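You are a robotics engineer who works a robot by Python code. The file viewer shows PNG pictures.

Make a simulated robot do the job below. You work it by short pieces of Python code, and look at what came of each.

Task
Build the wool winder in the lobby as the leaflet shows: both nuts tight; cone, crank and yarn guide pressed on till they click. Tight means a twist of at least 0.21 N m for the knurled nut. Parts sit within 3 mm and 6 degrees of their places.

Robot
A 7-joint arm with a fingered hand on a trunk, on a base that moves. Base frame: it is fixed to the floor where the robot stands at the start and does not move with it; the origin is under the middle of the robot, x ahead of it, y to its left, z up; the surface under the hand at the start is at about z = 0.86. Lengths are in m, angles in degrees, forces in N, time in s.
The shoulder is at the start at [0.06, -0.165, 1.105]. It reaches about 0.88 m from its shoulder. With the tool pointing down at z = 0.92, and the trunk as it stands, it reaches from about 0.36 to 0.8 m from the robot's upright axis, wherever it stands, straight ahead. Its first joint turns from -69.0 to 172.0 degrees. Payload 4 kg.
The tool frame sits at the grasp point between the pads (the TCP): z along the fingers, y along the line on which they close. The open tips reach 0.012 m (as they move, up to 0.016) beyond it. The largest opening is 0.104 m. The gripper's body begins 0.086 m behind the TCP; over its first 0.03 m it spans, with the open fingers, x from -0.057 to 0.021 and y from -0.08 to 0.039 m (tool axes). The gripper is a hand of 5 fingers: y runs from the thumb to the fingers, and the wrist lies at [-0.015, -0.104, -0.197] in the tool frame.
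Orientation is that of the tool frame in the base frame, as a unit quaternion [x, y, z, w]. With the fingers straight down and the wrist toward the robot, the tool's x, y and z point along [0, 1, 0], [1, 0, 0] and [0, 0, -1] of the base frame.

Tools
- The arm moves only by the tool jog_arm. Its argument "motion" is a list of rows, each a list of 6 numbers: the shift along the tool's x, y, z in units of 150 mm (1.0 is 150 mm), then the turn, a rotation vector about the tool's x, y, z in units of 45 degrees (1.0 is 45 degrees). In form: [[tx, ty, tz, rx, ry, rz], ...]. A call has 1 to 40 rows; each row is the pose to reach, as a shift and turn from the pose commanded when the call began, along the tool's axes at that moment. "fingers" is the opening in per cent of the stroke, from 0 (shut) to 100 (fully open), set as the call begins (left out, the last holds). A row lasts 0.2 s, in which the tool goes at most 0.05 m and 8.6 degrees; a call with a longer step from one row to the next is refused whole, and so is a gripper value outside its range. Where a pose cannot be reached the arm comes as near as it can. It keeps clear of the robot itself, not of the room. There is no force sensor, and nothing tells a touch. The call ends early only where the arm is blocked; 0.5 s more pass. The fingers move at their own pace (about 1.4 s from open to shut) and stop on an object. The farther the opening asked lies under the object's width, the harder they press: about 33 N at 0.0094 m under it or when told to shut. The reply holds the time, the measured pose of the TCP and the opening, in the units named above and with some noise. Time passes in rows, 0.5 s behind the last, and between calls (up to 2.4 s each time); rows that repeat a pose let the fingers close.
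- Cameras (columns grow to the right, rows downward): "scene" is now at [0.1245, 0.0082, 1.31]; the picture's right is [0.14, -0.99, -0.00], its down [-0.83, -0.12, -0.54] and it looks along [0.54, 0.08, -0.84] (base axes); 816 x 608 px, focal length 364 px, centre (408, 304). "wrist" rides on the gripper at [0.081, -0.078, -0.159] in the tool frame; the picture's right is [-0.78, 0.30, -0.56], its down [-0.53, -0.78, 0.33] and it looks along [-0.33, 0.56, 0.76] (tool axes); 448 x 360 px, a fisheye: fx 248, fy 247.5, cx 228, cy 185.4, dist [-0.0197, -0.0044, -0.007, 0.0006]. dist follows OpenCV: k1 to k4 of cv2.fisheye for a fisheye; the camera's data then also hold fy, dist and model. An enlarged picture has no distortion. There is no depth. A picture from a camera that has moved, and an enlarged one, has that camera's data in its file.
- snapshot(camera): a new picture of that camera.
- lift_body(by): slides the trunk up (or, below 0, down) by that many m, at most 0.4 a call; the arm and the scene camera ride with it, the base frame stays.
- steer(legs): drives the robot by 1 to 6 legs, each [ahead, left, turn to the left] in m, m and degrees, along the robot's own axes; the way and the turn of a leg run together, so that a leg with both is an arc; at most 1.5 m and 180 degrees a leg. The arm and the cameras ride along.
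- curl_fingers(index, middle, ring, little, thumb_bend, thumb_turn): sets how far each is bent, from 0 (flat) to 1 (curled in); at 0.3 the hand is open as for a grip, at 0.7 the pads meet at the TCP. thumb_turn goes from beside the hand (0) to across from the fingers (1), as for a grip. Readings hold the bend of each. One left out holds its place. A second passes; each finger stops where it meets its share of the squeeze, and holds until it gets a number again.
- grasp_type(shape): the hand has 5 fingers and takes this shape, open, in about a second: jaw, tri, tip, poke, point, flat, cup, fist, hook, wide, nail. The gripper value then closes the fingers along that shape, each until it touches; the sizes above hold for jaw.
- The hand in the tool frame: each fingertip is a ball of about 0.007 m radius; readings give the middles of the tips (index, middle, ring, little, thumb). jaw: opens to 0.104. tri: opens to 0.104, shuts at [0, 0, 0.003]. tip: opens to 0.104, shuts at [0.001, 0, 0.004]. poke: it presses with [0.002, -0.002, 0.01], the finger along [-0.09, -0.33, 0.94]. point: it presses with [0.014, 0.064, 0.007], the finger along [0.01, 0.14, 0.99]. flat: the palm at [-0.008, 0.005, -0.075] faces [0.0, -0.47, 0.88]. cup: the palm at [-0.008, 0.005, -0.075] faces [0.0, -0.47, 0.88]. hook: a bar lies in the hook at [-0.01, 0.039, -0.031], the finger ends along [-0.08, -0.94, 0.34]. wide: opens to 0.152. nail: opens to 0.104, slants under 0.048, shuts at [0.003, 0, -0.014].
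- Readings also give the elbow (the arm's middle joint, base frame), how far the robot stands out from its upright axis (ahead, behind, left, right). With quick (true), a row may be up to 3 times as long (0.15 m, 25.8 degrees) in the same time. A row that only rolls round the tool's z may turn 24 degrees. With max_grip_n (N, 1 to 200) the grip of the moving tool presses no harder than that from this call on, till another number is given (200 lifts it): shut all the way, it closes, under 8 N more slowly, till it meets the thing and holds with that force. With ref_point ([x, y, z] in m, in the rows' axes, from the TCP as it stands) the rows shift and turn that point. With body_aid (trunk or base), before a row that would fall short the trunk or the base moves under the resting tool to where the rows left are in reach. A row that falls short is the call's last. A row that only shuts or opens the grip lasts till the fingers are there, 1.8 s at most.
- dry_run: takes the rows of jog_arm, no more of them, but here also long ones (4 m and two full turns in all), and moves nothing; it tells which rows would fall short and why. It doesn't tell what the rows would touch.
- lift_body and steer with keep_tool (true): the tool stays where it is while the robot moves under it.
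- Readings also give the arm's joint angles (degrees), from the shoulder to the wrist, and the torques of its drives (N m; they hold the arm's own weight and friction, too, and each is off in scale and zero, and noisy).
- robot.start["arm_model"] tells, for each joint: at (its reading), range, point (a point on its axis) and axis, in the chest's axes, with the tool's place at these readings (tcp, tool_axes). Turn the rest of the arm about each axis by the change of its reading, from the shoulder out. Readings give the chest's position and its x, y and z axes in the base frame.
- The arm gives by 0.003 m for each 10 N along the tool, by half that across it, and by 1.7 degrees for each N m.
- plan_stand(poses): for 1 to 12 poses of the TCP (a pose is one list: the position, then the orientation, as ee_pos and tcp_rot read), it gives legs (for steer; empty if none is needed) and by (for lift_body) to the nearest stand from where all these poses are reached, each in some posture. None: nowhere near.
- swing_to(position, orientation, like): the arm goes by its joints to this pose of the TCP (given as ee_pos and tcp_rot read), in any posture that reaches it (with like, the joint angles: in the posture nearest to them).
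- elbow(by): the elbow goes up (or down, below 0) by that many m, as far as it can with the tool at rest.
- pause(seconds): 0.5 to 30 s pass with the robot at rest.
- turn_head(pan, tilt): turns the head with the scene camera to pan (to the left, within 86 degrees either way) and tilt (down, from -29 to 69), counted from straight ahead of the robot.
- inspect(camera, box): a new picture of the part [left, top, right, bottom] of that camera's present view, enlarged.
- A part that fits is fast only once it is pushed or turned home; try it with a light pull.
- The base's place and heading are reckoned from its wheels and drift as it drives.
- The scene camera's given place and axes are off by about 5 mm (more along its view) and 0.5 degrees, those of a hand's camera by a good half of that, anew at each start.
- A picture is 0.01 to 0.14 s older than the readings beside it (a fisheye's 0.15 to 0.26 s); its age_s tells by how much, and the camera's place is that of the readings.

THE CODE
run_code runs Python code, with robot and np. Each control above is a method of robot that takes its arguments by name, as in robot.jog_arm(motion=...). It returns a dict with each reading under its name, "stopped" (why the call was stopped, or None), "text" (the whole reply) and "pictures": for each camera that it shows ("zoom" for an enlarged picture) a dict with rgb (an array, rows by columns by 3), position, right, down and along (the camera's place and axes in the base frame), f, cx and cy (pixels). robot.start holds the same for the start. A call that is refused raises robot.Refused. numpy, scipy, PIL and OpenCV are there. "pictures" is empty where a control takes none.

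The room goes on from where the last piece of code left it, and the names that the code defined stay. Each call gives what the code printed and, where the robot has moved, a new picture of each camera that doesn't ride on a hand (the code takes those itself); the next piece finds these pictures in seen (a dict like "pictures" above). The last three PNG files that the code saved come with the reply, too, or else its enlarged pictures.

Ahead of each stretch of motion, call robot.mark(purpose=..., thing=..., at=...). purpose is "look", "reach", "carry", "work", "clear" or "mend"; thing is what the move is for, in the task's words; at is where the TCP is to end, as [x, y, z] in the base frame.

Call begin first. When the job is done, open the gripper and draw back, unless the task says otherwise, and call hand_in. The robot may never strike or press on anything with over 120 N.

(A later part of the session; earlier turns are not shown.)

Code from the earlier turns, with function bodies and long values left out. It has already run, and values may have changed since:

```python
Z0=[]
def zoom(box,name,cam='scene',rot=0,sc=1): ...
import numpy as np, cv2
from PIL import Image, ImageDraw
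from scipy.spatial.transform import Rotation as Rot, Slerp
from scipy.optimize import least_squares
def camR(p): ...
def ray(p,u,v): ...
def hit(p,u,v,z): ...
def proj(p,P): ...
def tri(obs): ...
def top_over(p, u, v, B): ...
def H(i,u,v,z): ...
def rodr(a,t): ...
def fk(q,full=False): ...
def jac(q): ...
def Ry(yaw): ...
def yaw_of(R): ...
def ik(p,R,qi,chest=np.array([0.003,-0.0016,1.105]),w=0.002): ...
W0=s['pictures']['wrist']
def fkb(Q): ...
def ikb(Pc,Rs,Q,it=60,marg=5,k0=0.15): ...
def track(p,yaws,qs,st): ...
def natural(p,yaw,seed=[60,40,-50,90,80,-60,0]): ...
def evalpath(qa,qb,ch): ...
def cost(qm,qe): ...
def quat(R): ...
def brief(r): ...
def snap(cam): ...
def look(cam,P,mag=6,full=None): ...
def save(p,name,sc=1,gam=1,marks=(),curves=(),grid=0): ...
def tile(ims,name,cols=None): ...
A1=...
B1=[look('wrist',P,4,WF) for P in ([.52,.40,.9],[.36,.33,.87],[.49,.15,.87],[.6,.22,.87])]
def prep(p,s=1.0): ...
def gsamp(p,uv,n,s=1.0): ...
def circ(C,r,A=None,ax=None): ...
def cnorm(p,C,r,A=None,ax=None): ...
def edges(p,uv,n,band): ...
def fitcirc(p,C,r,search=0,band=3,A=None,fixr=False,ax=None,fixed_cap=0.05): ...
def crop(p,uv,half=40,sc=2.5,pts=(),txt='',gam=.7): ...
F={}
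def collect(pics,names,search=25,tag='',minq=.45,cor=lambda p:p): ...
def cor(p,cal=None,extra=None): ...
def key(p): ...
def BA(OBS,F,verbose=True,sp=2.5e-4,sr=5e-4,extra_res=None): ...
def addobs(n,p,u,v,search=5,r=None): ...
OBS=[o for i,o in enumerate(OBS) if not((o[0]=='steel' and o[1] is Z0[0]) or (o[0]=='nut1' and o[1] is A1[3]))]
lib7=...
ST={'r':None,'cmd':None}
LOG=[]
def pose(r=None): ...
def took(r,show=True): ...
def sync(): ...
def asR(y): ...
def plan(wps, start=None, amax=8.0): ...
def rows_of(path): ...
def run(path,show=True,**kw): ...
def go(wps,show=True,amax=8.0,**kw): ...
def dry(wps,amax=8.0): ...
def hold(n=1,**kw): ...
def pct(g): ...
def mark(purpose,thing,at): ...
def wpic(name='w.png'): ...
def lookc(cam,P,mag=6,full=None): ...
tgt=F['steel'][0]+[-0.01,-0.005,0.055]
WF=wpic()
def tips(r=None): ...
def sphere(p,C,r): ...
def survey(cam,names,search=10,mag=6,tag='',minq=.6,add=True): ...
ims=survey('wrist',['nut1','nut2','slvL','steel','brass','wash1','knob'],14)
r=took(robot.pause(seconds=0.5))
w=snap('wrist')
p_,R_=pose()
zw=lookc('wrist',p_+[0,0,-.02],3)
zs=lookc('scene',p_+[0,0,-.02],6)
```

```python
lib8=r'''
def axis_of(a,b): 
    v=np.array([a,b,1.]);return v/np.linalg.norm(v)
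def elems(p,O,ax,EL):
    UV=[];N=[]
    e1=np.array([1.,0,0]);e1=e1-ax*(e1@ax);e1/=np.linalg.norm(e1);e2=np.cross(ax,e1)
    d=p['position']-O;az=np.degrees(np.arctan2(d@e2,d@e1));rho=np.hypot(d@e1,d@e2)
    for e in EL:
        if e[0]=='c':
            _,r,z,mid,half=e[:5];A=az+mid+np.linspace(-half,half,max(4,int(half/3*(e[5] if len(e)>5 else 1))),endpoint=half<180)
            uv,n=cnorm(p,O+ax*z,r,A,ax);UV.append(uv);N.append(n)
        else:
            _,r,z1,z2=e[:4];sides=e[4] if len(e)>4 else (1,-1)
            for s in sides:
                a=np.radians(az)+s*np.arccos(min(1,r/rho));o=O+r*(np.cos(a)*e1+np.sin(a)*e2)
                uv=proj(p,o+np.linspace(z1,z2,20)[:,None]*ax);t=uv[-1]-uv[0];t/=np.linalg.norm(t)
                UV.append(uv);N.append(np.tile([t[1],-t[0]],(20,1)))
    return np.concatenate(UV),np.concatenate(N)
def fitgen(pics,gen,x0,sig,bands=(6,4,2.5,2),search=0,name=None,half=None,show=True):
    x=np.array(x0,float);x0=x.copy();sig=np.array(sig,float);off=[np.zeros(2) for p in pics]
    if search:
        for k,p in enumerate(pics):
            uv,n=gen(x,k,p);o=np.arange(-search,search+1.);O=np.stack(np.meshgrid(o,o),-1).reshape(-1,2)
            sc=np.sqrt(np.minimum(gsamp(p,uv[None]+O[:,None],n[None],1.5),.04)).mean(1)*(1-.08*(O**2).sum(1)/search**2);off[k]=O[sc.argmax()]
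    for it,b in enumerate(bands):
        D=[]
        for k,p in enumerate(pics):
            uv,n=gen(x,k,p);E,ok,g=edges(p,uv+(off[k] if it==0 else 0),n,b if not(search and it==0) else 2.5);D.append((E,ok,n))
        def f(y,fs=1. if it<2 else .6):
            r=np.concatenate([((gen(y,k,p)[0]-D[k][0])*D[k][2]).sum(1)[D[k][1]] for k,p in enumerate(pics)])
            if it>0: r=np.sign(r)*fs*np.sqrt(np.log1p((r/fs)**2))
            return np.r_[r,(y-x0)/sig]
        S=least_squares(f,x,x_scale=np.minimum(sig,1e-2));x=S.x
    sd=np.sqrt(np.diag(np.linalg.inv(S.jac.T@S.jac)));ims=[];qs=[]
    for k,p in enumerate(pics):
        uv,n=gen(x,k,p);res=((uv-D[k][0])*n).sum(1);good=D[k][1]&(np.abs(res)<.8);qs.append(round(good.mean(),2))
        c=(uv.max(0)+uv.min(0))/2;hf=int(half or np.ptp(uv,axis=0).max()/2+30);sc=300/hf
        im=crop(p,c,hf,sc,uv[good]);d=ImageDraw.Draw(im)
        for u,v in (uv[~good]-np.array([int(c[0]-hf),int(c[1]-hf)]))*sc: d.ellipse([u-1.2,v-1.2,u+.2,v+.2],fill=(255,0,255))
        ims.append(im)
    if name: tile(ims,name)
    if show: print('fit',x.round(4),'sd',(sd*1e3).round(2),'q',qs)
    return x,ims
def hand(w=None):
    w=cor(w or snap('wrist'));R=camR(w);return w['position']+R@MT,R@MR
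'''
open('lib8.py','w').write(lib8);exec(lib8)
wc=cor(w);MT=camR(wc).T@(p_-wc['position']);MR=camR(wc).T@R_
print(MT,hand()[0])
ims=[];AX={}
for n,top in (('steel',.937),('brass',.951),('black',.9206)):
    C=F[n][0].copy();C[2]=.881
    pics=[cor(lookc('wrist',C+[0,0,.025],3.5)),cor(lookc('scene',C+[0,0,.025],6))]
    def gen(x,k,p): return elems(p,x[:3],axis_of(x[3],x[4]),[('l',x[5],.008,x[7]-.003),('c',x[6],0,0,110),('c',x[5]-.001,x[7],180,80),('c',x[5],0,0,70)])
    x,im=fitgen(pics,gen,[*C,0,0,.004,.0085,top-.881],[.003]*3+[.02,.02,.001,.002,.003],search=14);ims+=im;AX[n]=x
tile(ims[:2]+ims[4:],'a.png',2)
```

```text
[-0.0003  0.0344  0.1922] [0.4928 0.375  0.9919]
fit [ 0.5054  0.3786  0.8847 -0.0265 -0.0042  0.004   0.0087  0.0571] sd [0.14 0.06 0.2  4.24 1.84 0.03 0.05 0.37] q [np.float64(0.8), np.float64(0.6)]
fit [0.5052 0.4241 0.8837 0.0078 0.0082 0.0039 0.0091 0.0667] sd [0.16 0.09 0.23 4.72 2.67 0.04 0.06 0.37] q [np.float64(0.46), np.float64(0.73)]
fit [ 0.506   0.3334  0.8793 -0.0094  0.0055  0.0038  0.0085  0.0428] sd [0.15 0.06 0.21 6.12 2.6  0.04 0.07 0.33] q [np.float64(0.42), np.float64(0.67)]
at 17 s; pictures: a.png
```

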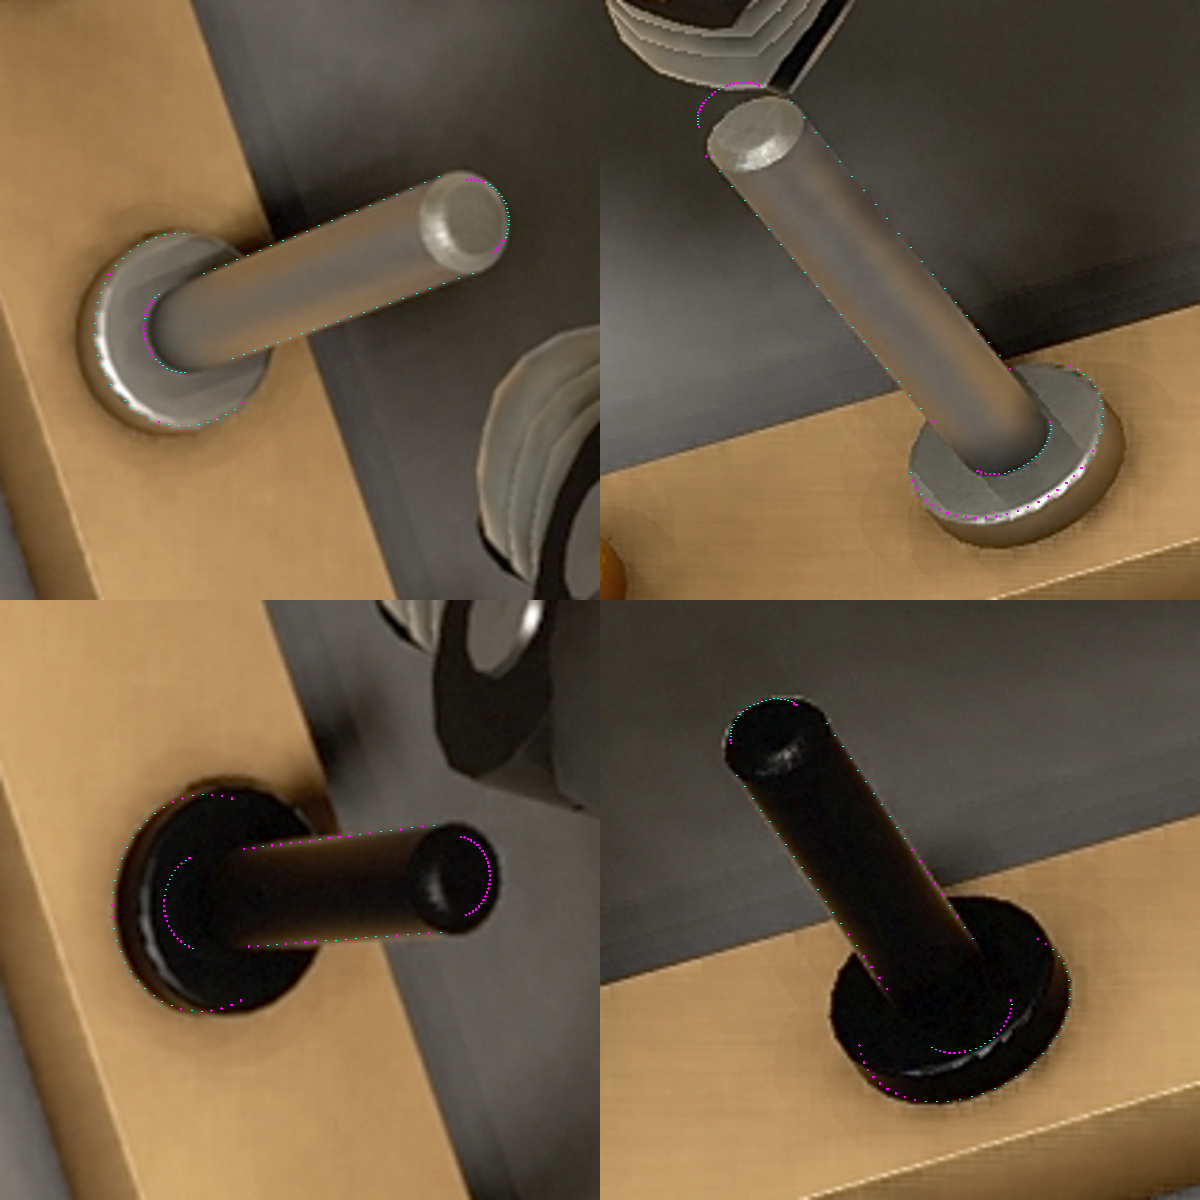

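```python
lib9=r'''
OFF={'p':np.zeros(3),'r':np.zeros(3)}
def upd(show=True):
    # offset of the real hand from the commanded pose, in free air
    p,R=hand();OFF['p']=p-ST['cmd'][0];OFF['r']=Rot.from_matrix(R@ST['cmd'][1].T).as_rotvec()
    if show: print('hand',p.round(4),'yaw %.2f'%yaw_of(R),'down',(R[:2,2]*57.3).round(2),'off',(OFF['p']*1e3).round(1),np.degrees(OFF['r']).round(2))
    return p,R
def show_hand():
    p,R=hand();print('hand',p.round(4),'yaw %.2f'%yaw_of(R),'down',(R[:2,2]*57.3).round(2),'vs aim',((p-ST['cmd'][0]-OFF['p'])*1e3).round(1),'tq',ST['r']['joint torques']);return p,R
def aim(): return ST['cmd'][0]+OFF['p'],Rot.from_rotvec(OFF['r']).as_matrix()@ST['cmd'][1]
def tocmd(wps): return [(np.array(w[0])-OFF['p'],Rot.from_rotvec(-OFF['r']).as_matrix()@asR(w[1]))+tuple(w[2:]) for w in wps]
def mv(wps,settle=1,amax=8.0,**kw):
    path=plan(tocmd(wps),amax=amax);return run(path+[path[-1]]*settle,**kw)
def htips():
    p,R=hand();return np.array(ST['r']['fingertips'])@R.T+p
def both(P,name='a.png',mw=3.5,ms=6,curves=(),tp=False,gam=.7):
    zw=cor(lookc('wrist',P,mw));zs=cor(lookc('scene',P,ms));ims=[]
    for z,sc in ((zw,1.357),(zs,1)):
        cv=list(curves)+([sphere(z,t,.007) for t in htips()[[0,1,4]]] if tp else [])
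        im=save(z,None,sc,gam,curves=cv)
        if z is zs:
            u=int(np.clip(proj(z,P)[0]-304,0,208));im=im.crop((u,0,u+608,608))
        ims.append(im)
    if name: tile(ims,name)
    return zw,zs
'''
open('lib9.py','w').write(lib9);exec(lib9)
upd()
Pst=np.array([.5052,.3787,.916]);g=Pst-Ry(45)@[-.0003,.0015,0]
mark('reach','steel axle',g)
mv([(g+[0,0,.045],45,.025,.015),(g+[0,0,.006],45,.018),(g,45,.006)])
p_,R_=show_hand();print(ST['r']['fingertips'])
zw,zs=both(Pst,tp=True,curves=[circ([*Pst[:2],.912],.004),circ([*Pst[:2],.938],.003),circ([*Pst[:2],.8835],.009)])
```

```text
hand [0.4928 0.375  0.9919] yaw 45.08 down [0.26 0.02] off [-2.5 -0.2 -0.2] [ 0.02 -0.26  0.08]
t 18.8 pos [0.5042, 0.3786, 0.9167] yaw 45.1 tilt 0.51 gap 0.0288 stop None 
   q [91.7, 13.9, -103.4, 95.4, 62.8, -49.4, 49.4] elbow [0.3739, -0.0108, 1.1886] chest [-0.017, 0.2141, 1.1838]
hand [0.5051 0.3776 0.9181] yaw 45.04 down [-0.45 -0.17] vs aim [ 1.2 -0.2  2.1] tq [16.98, 0.11, 8.16, -0.28, -0.69, 0.29, 0.08]
[[0.008, 0.0222, 0.0038], [-0.0076, 0.0219, 0.0038], [-0.0251, -0.0068, -0.0545], [-0.0357, -0.0082, -0.062], [0.0001, -0.0236, 0.0034]]
at 19 s; pictures: scene, a.png
```

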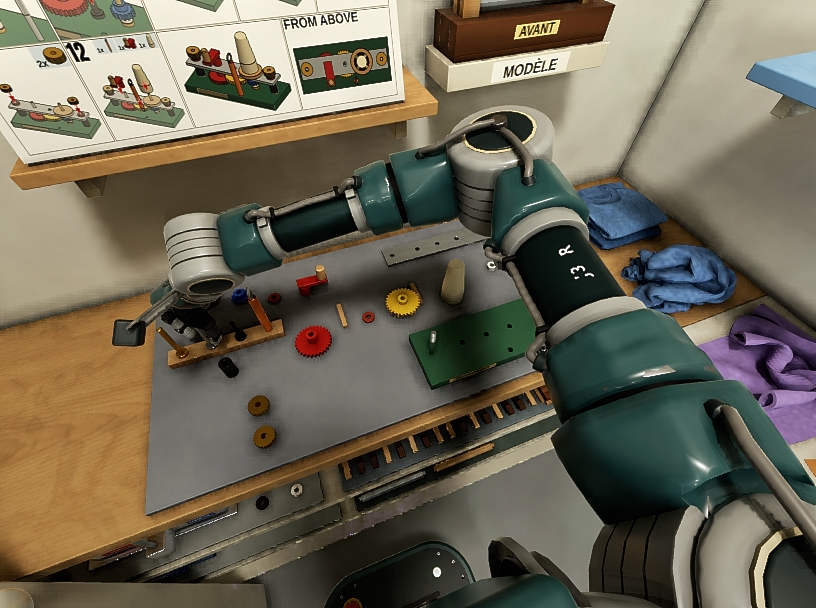

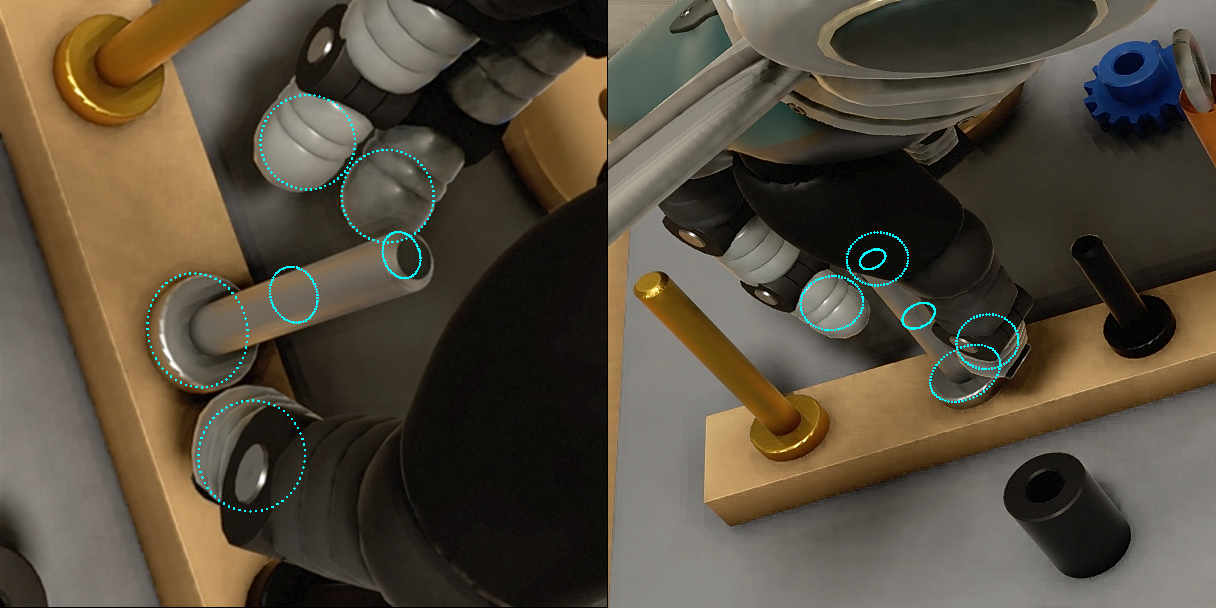

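```python
mark('reach','steel axle',g)
r=hold(1,fingers=0,max_grip_n=12);print(r['fingertips'],r['bend'])
p_,R_=show_hand()
zw,zs=both(Pst,tp=True,curves=[circ([*Pst[:2],.938],.003),circ([*Pst[:2],.8835],.009)])
```

```text
t 20.3 pos [0.504, 0.3786, 0.9165] yaw 45.1 tilt 0.51 gap 0.0005 stop None 
   q [91.7, 13.8, -103.4, 95.4, 62.8, -49.4, 49.4] elbow [0.3739, -0.0108, 1.1886] chest [-0.017, 0.2142, 1.1838]
[[0.009, 0.0039, 0.0044], [-0.0094, 0.0063, 0.0026], [-0.0256, -0.0058, -0.0569], [-0.0358, -0.0079, -0.0626], [-0.0001, -0.0083, 0.0028]] [0.71, 0.7, 0.96, 0.97, 0.69, 1.0]
hand [0.505  0.3777 0.9179] yaw 45.05 down [-0.47 -0.19] vs aim [ 1.1 -0.2  1.9] tq [16.77, -0.59, 8.11, -0.71, -0.77, 0.4, 0.07]
at 20 s; pictures: scene, a.png
```

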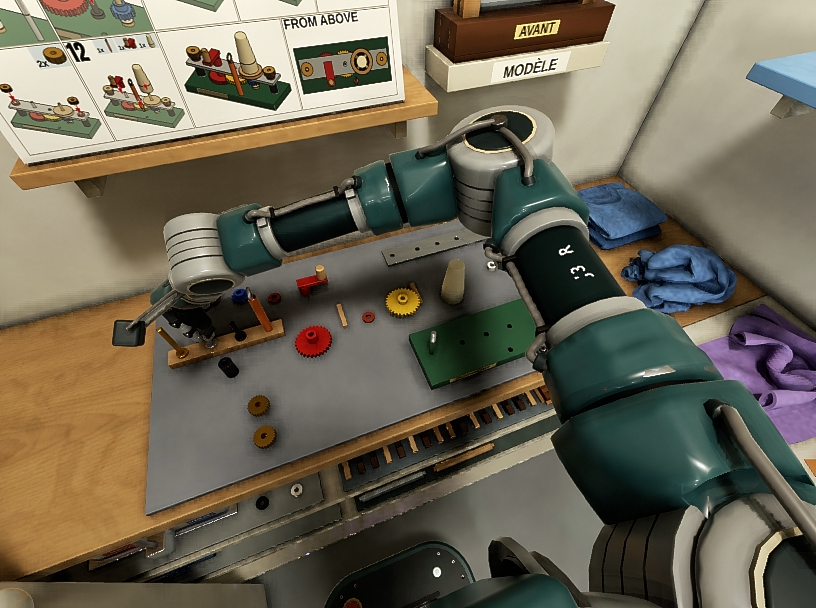

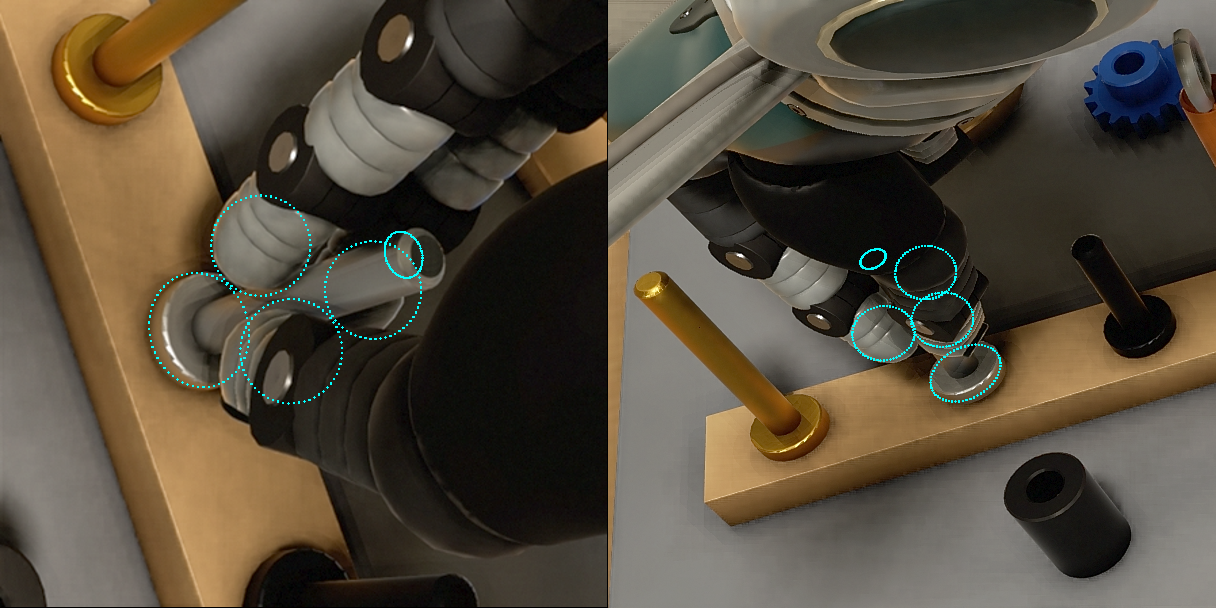

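```python
a,_R=aim();h1=F['h1'][0].copy()
tg=np.array([h1[0],h1[1],.947])-Ry(45)@[-.0008,.0015,0]
mark('carry','steel axle',tg)
mv([(a+[0,0,.018],45,.008),(a+[0,0,.09],45,.03,.03),([.43,.27,1.015],45,.045,.05),(tg+[0,0.01,.06],45,.045,.035),(tg+[0,0,.005],45,.025),(tg,45,.005)])
p_,R_=upd();print(ST['r']['fingertips'])
zw,zs=both(h1+[0,0,.035],mw=3,curves=[circ(h1,.00435)],tp=True)
```

```text
t 24.2 pos [0.3693, -0.0048, 0.9452] yaw 45.1 tilt 0.51 gap 0.0 stop None 
   q [97.1, 89.8, -105.3, 132.6, 86.1, -47.5, -2.7] elbow [0.0622, -0.2876, 1.1799] chest [-0.02, 0.2118, 1.1838]
hand [ 0.3682 -0.0056  0.9467] yaw 45.04 down [-0.55 -0.28] off [-1.5 -0.3 -0.5] [-0.26  0.29  0.11]
[[0.0067, 0.0009, 0.0043], [-0.0096, 0.0017, 0.0021], [-0.0248, -0.0033, -0.0659], [-0.0365, -0.005, -0.0709], [-0.0001, -0.0024, 0.0016]]
at 24 s; pictures: scene, a.png
```

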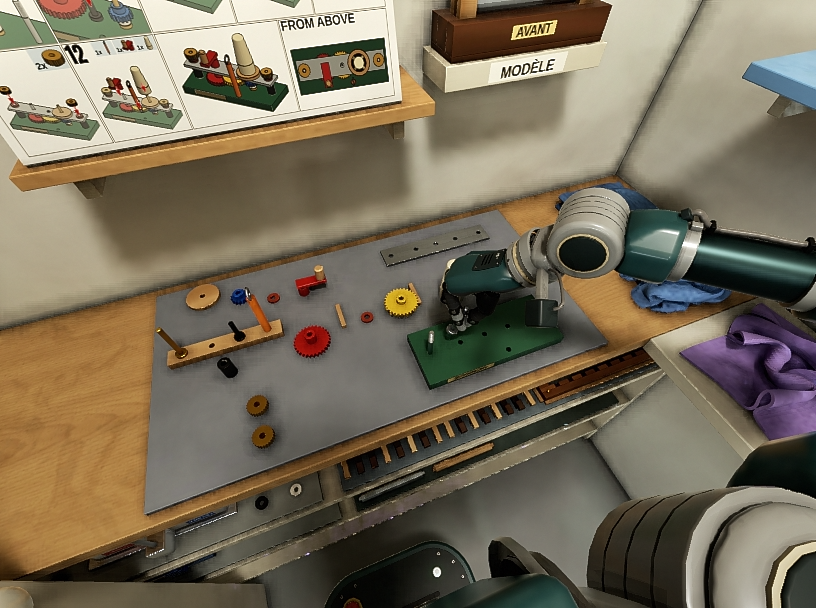

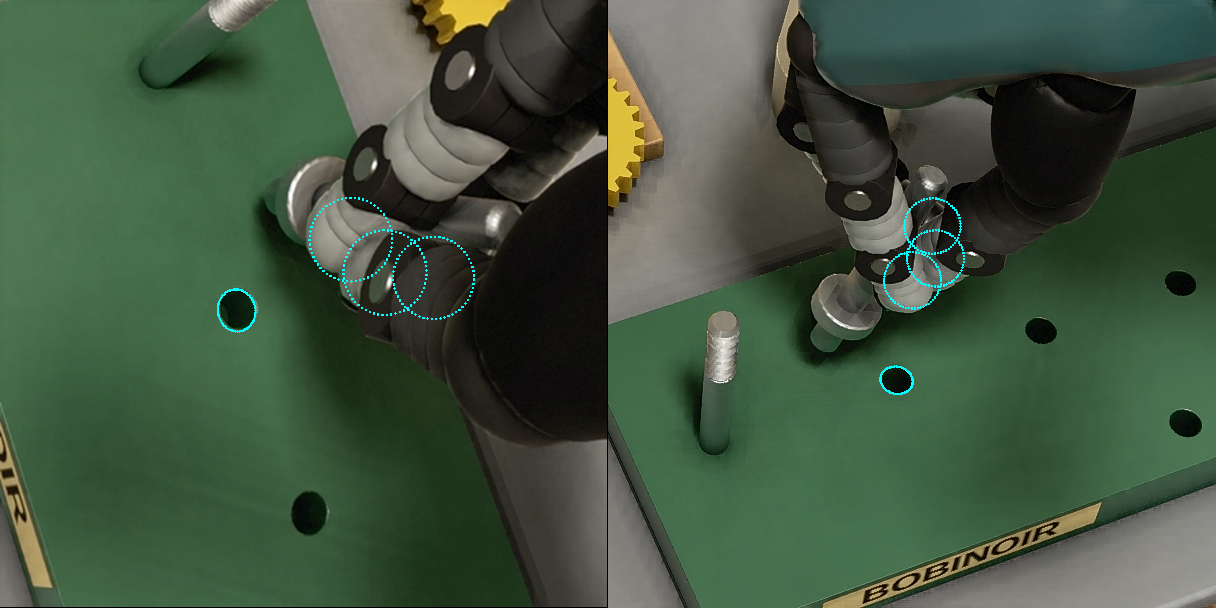

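```python
ims=survey('wrist',['h1','h2','hg','h3','sL','yellow','wash2','red'],8)+survey('scene',['h1','h2','h3','hg','sL','yellow','wash2','red','nut1','nut2','disc','blue','slvL','wash1','pl1','pl3','pl5'],6)
tile(ims,'c.png',8)
_=BA(OBS,F,False);print(F['h1'][0],F['h2'][0],F['h3'][0])
zw,zs=both(h1+[0.005,0.01,.04],None,mw=3)
save(zw,'a.png',2,.7);save(zs,'b.png',1.5,.7)
```

```text
rms 0.28 scene [ 6.2  1.   2.7 -3.7 -3.6 -0.7] +- [0.8 1.7 2.  1.6 1.2 1.1] 
 wrist [-1.3  1.2 -2.7  5.5 -2.5  3.7] +- [1.4 1.1 1.9 1.1 1.8 1. ] pre [-1.8 -0.7  0.4] pose rms [0.06 0.06 0.11 0.17 0.15 0.15]
[ 0.3692 -0.0049  0.8857] [ 0.37   -0.0488  0.8858] [ 0.371  -0.0928  0.8857]
at 24 s; pictures: c.png, a.png, b.png
```

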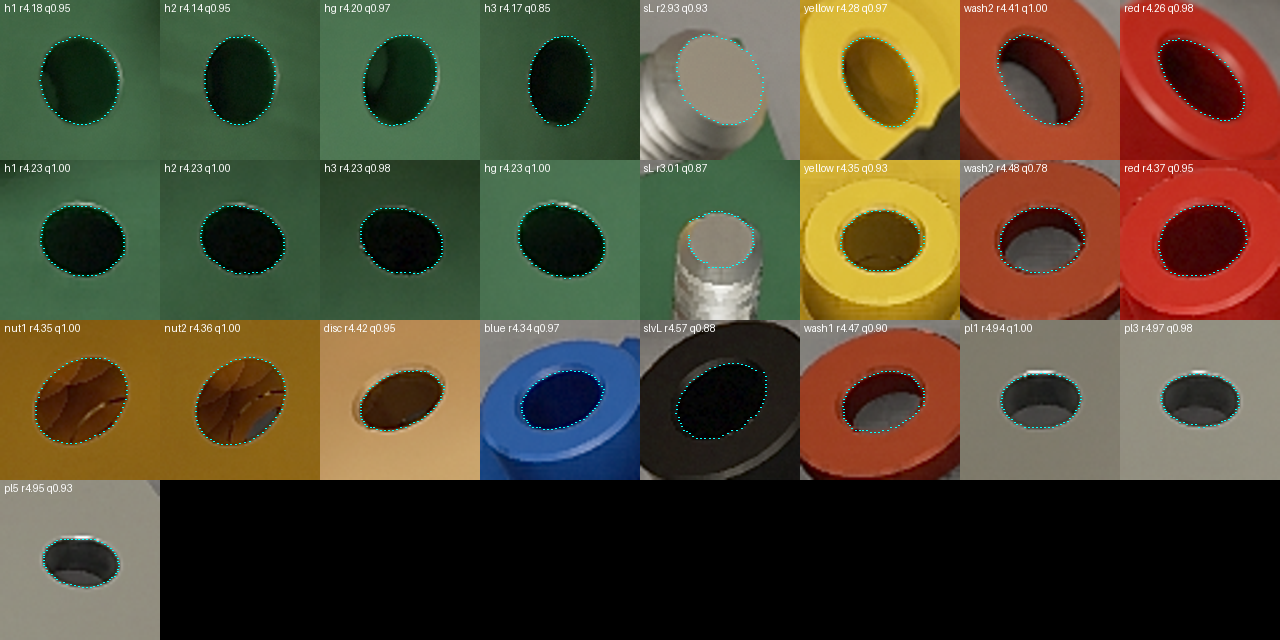

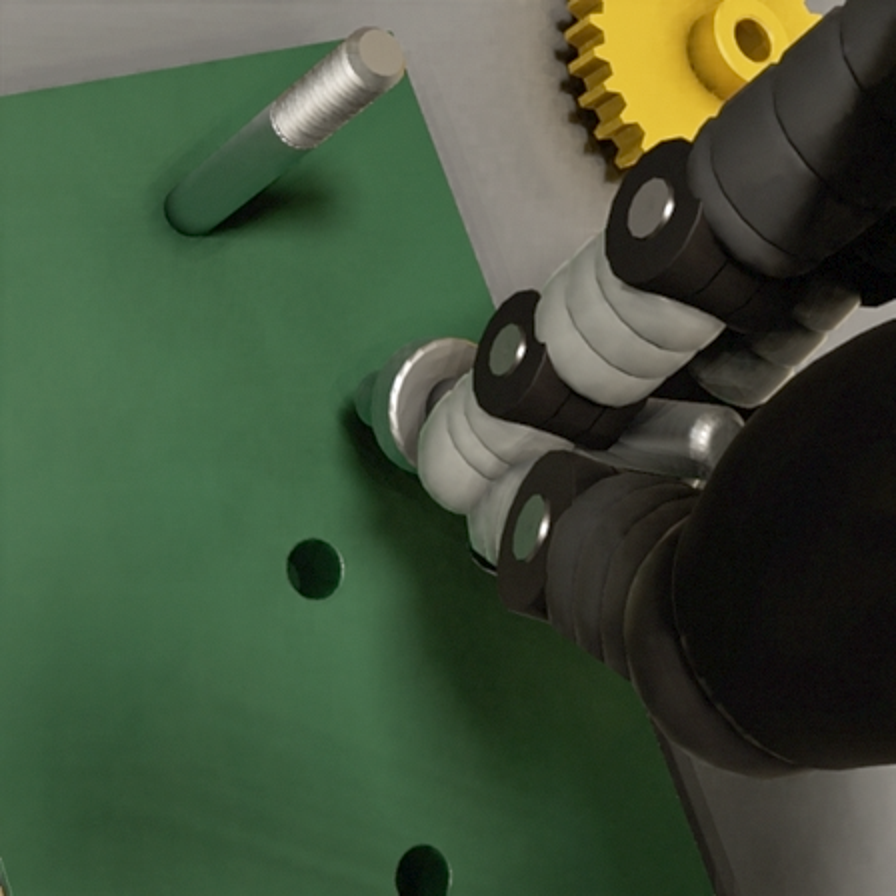

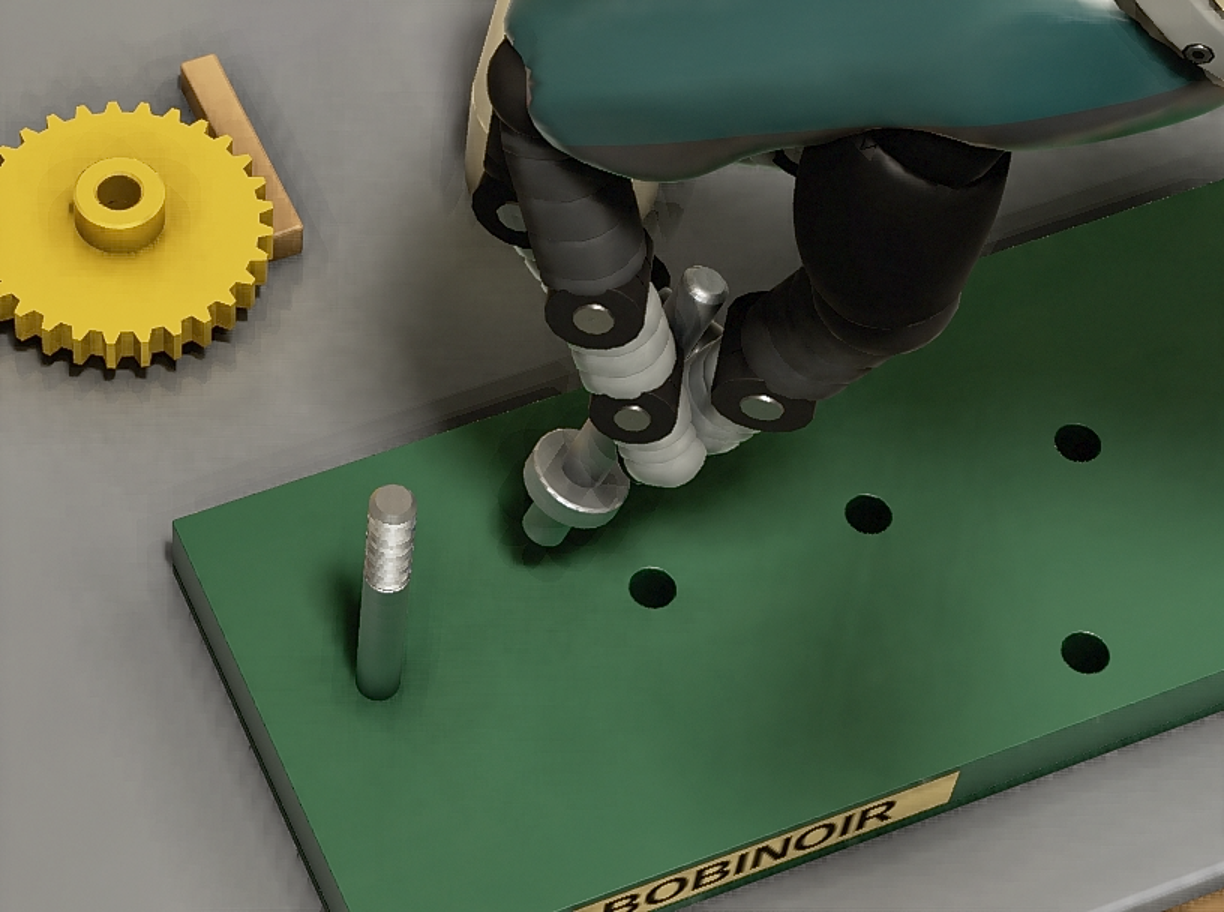

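```python
T,e=tri([(zw,724/2,436/2),(zs,705/1.5,283/1.5)]);print('top',T,e)
Cc,e=tri([(zw,449/2,403/2),(zs,579/1.5,472/1.5)]);print('collar',Cc,e)
Sb,e=tri([(zw,378/2,398/2),(zs,545/1.5,528/1.5)]);print('stub',Sb,e)
ax=(T-Sb)/np.linalg.norm(T-Sb);print(ax,np.linalg.norm(T-Cc),np.linalg.norm(Sb-Cc))
zw2=cor(lookc('wrist',Cc+ax*.02,4))
def gen(x,k,p):
    if k==0: EL=[('c',x[5],0,0,90),('c',x[5],-.004,0,70),('c',.003,x[6],180,90),('l',.004,.04,.052,(1,))][:3]
    else: EL=[('c',x[5],0,-30,110),('c',x[5],-.0042,0,80),('c',.003,x[6],180,80),('l',.004,.042,.052),('l',.004,-.013,-.009),('c',.0032,x[7],0,60)]
    return elems(p,x[:3],axis_of(x[3],x[4]),EL)
x,_=fitgen([zw2,zs],gen,[*Cc,ax[0]/ax[2],ax[1]/ax[2],.0088,.055,-.016],[.002]*3+[.05,.05,.0005,.002,.003],bands=(4,3,2,2),name='a.png')
p_,R_=hand();print(p_,'collar in tool',R_.T@(x[:3]-p_),'axis in tool',R_.T@axis_of(x[3],x[4]),'tip',x[:3]+axis_of(x[3],x[4])*x[7])
save(zs,'b.png',1.5,.7,curves=[sphere(zs,t,.007) for t in htips()[[0,1,4]]])
```

```text
top [ 0.3744 -0.0065  0.9703] [0.0001 0.0001]
collar [0.3777 0.0091 0.9188] [0.0001 0.0001]
stub [0.3779 0.0139 0.9026] [0.0003 0.0003]
[-0.0494 -0.288   0.9563] 0.053968798186705406 0.016892613485192366
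fit [ 0.3781  0.0084  0.9183 -0.0741 -0.2917  0.0091  0.0549 -0.0156] sd [0.11 0.07 0.2  2.96 2.85 0.05 0.24 0.24] q [np.float64(0.57), np.float64(0.64)]
[ 0.3676 -0.0059  0.9476] collar in tool [0.0026 0.0177 0.0293] axis in tool [-0.143  -0.2546 -0.9564] tip [0.3792 0.0128 0.9033]
at 24 s; pictures: a.png, b.png
```

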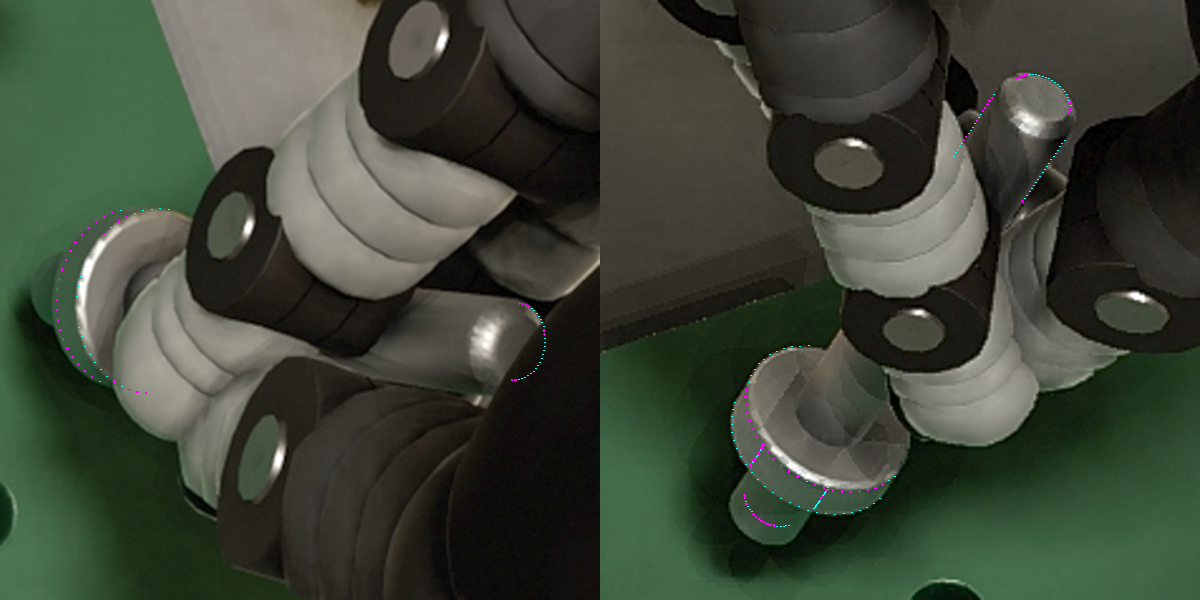

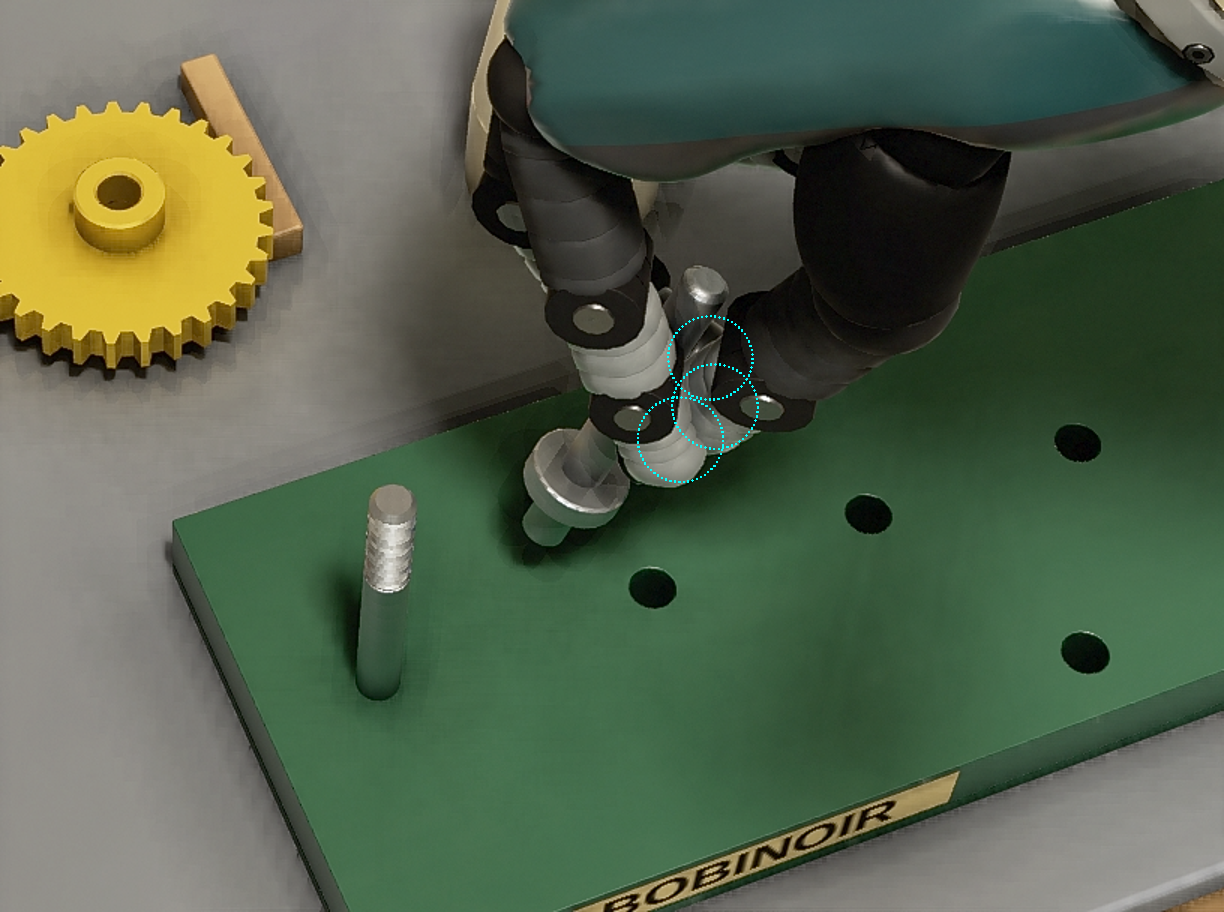

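```python
def upright(ax,R):
    v=np.cross(ax,[0,0,1.]);return Rot.from_rotvec(v/np.linalg.norm(v)*np.arcsin(np.linalg.norm(v))).as_matrix()@R
h1=F['h1'][0].copy();upd()
ax=axis_of(-.065,-.297);Cc=np.array([.3779,.0087,.9185])
ct=R_.T@(Cc-p_);at=R_.T@ax
Rn=upright(ax,R_);pn=h1+[0,0,.018+.007]-Rn@ct
dry(tocmd([(pn,Rn,.008)]))
mark('mend','steel axle',pn)
mv([(pn,Rn,.008)],amax=4,settle=2)
p_,R_=upd();print(ST['r']['fingertips'])
Cc=p_+R_@ct;ax=R_@at
zw,zs=both(Cc+[0,0,.015],None,mw=3.5)
cv=[circ(h1,.0042),circ(Cc,.009,None,ax),circ(Cc+ax*.055,.003,None,ax),circ(Cc-ax*.018,.003,None,ax)]
save(zw,'a.png',2,.7,curves=cv);save(zs,'b.png',1.5,.7,curves=cv)
```

```text
hand [ 0.3676 -0.0059  0.9476] yaw 45.16 down [-0.43 -0.12] off [-2.  -0.6  0.4] [-0.1   0.17  0.24]
every row is in reach
fingertips at the last pose, as now bent (base frame): [[0.357, -0.006, 0.937], [0.371, -0.017, 0.941], [0.382, -0.012, 1.01], [0.39, -0.019, 1.017], [0.361, -0.012, 0.942]]
t 25.7 pos [0.3632, -0.0111, 0.9436] yaw 43.8 tilt 16.90 gap 0.0 stop None 
   q [97.8, 80.8, -103.5, 135.8, 73.7, -64.4, 10.6] elbow [0.1133, -0.2816, 1.1887] chest [-0.0196, 0.212, 1.1838]
hand [ 0.3614 -0.0107  0.9443] yaw 43.89 down [ -3.82 -16.16] off [-1.5 -0.8  1.3] [ 0.14 -0.02  0.18]
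[[0.0067, 0.0009, 0.0043], [-0.0096, 0.0017, 0.0021], [-0.0248, -0.0033, -0.0659], [-0.0365, -0.005, -0.0709], [-0.0001, -0.0024, 0.0016]]
at 26 s; pictures: scene, a.png, b.png
```

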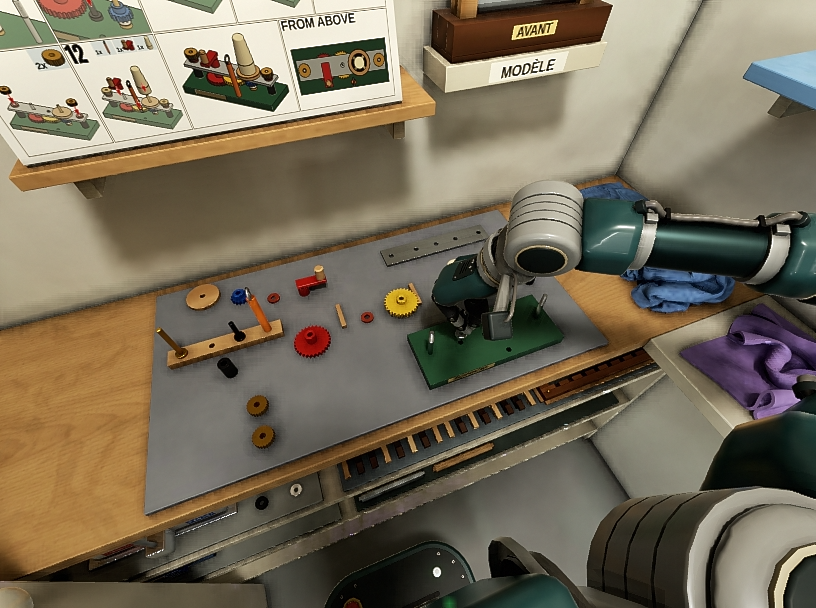

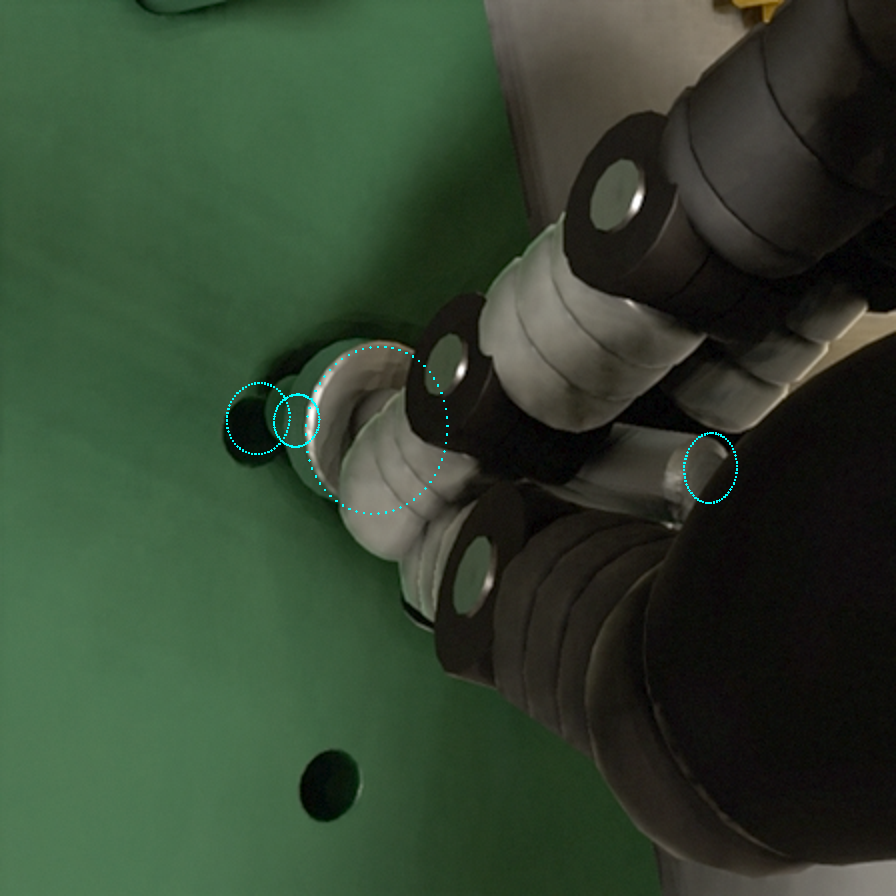

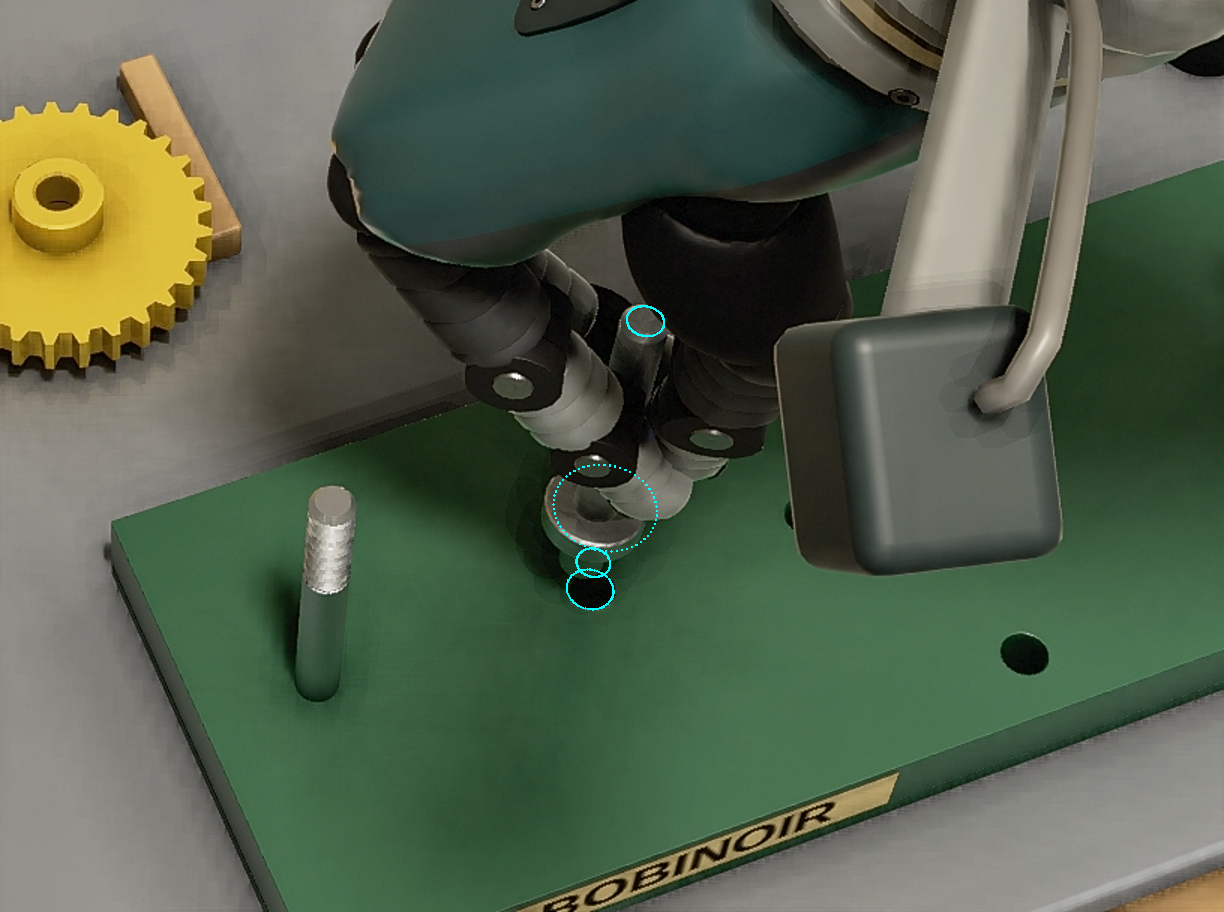

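```python
lib10=r'''
EX={'wrist':np.zeros(6),'scene':np.zeros(6)};EXK={'wrist':None,'scene':None};QK={}
def corx(p):
    return cor(p,extra=EX[p['cam']] if EXK[p['cam']]==key(p) else None)
def reloc(cam,names,search=None,add=True,minq=.7,maxr=.25e-3):
    full=snap(cam);O=[];ims=[];search=search or (16 if cam=='wrist' else 7);QK[key(full)]=ST['r']
    for n in names:
        u,v=proj(cor(full),F[n][0]);h,w=full['rgb'].shape[:2]
        if not(12<u<w-12 and 12<v<h-12): continue
        z=lookc(cam,F[n][0],6,full);pc=cor(z);f=fitcirc(pc,F[n][0],F[n][1],search)
        if f is None: continue
        ok=f['q']>minq and abs(f['r']-F[n][1])<maxr
        hf=int(max(30,.9*np.ptp(f['E'],axis=0).max()));ims.append(crop(z,f['uv'],hf,60/hf,f['E'] if ok else [],'%s r%.2f q%.2f'%(n,f['r']*1e3,f['q'])))
        if ok: O.append((n,z,f['uv']))
    sp,sr=(1.2e-3,2.5e-3) if cam=='wrist' else (.5e-3,1e-3)
    def res(x): return np.array([(proj(cor(z,extra=x),F[n][0])-uv)/z['f']*np.linalg.norm(F[n][0]-z['position'])*1e3 for n,z,uv in O]).reshape(-1,2)
    S=least_squares(lambda x:np.r_[res(x).ravel()/.12,x[:3]/sp,x[3:]/sr],np.zeros(6),x_scale=1e-3,loss='soft_l1',f_scale=2)
    EX[cam]=S.x;EXK[cam]=key(full);r=res(S.x)
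    print(cam,'reloc',(S.x*1e3).round(1),{o[0]:round(float(np.linalg.norm(e)),2) for o,e in zip(O,r)})
    if add: OBS.extend([o for o,e in zip(O,r) if np.linalg.norm(e)<.8])
    return ims
def hand(w=None):
    w=corx(w or snap('wrist'));R=camR(w);return w['position']+R@MT,R@MR
def zc(cam,P,mag): return corx(lookc(cam,P,mag))
def both(P,name='a.png',mw=3.5,ms=6,curves=(),tp=False,gam=.7):
    zw=zc('wrist',P,mw);zs=zc('scene',P,ms);ims=[]
    for z,sc in ((zw,1.357),(zs,1)):
        cv=list(curves)+([sphere(z,t,.007) for t in htips()[[0,1,4]]] if tp else [])
        im=save(z,None,sc,gam,curves=cv)
        if z is zs:
            u=int(np.clip(proj(z,P)[0]-304,0,208));im=im.crop((u,0,u+608,608))
        ims.append(im)
    if name: tile(ims,name)
    return zw,zs
def near(pics,P,size,name='a.png',curves=(),gam=.6,px=640):
    ims=[]
    for z in pics:
        hf=int(size/2*z['f']/((P-z['position'])@z['along']));c=proj(z,P)
        pts=np.concatenate([proj(z,c_) for c_ in curves]) if len(curves) else []
        im=crop(z,c,hf,px/2/hf,[],gam=gam);d=ImageDraw.Draw(im);u0=np.array([int(c[0]-hf),int(c[1]-hf)]);z['_crop']=(u0,px/2/hf)
        for u,v in (np.reshape(pts,(-1,2))-u0)*px/2/hf: d.ellipse([u-1.2,v-1.2,u+.3,v+.3],fill=(0,255,255))
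        ims.append(im)
    if name: tile(ims,name)
    return ims
def px(z,u,v):
    u0,s=z['_crop'];return (z,u0[0]+(u%640)/s,u0[1]+(v%640)/s)
'''
open('lib10.py','w').write(lib10);exec(lib10)
for n,rr in dict(h1=4.2,h2=4.2,h3=4.2,hg=4.2,sL=2.97,sR=2.97,yellow=4.32,red=4.32,blue=4.32,white=4.35,wash1=4.45,wash2=4.45,nut1=4.33,nut2=4.33,disc=4.4,slvL=4.55,slvR=4.55,pl1=4.95,pl2=4.95,pl3=4.95,pl4=4.95,pl5=4.95).items(): F[n][1]=rr*1e-3
ims=reloc('wrist',['h2','h3','hg','sL','yellow','wash2','red','nut1','nut2'])+reloc('scene',['h1','hg','sL','yellow','wash2','red','pl1','pl5'])
tile(ims,'c.png',9)
p_,R_=hand();print(p_)
Cc=p_+R_@ct;ax=R_@at
zw,zs=both(Cc,None,mw=4)
near([zw,zs],Cc-[0,0,.008],.045,'a.png',[circ(h1,.0042),circ(Cc,.009,None,ax),circ(Cc-ax*.018,.003,None,ax)]);
```

```text
wrist reloc [ 0.2 -0.9  0.6  1.4  1.2 -0.2] {'h2': 0.04, 'h3': 0.02, 'hg': 0.01, 'sL': 0.01, 'yellow': 0.02, 'wash2': 0.04, 'red': 0.02}
scene reloc [-0.1 -0.   0.1 -0.2 -0.1  0.1] {'h1': 0.04, 'hg': 0.02, 'sL': 0.02, 'yellow': 0.05, 'wash2': 0.06, 'red': 0.05, 'pl1': 0.01, 'pl5': 0.01}
[ 0.3624 -0.0097  0.9441]
at 26 s; pictures: c.png, a.png
```

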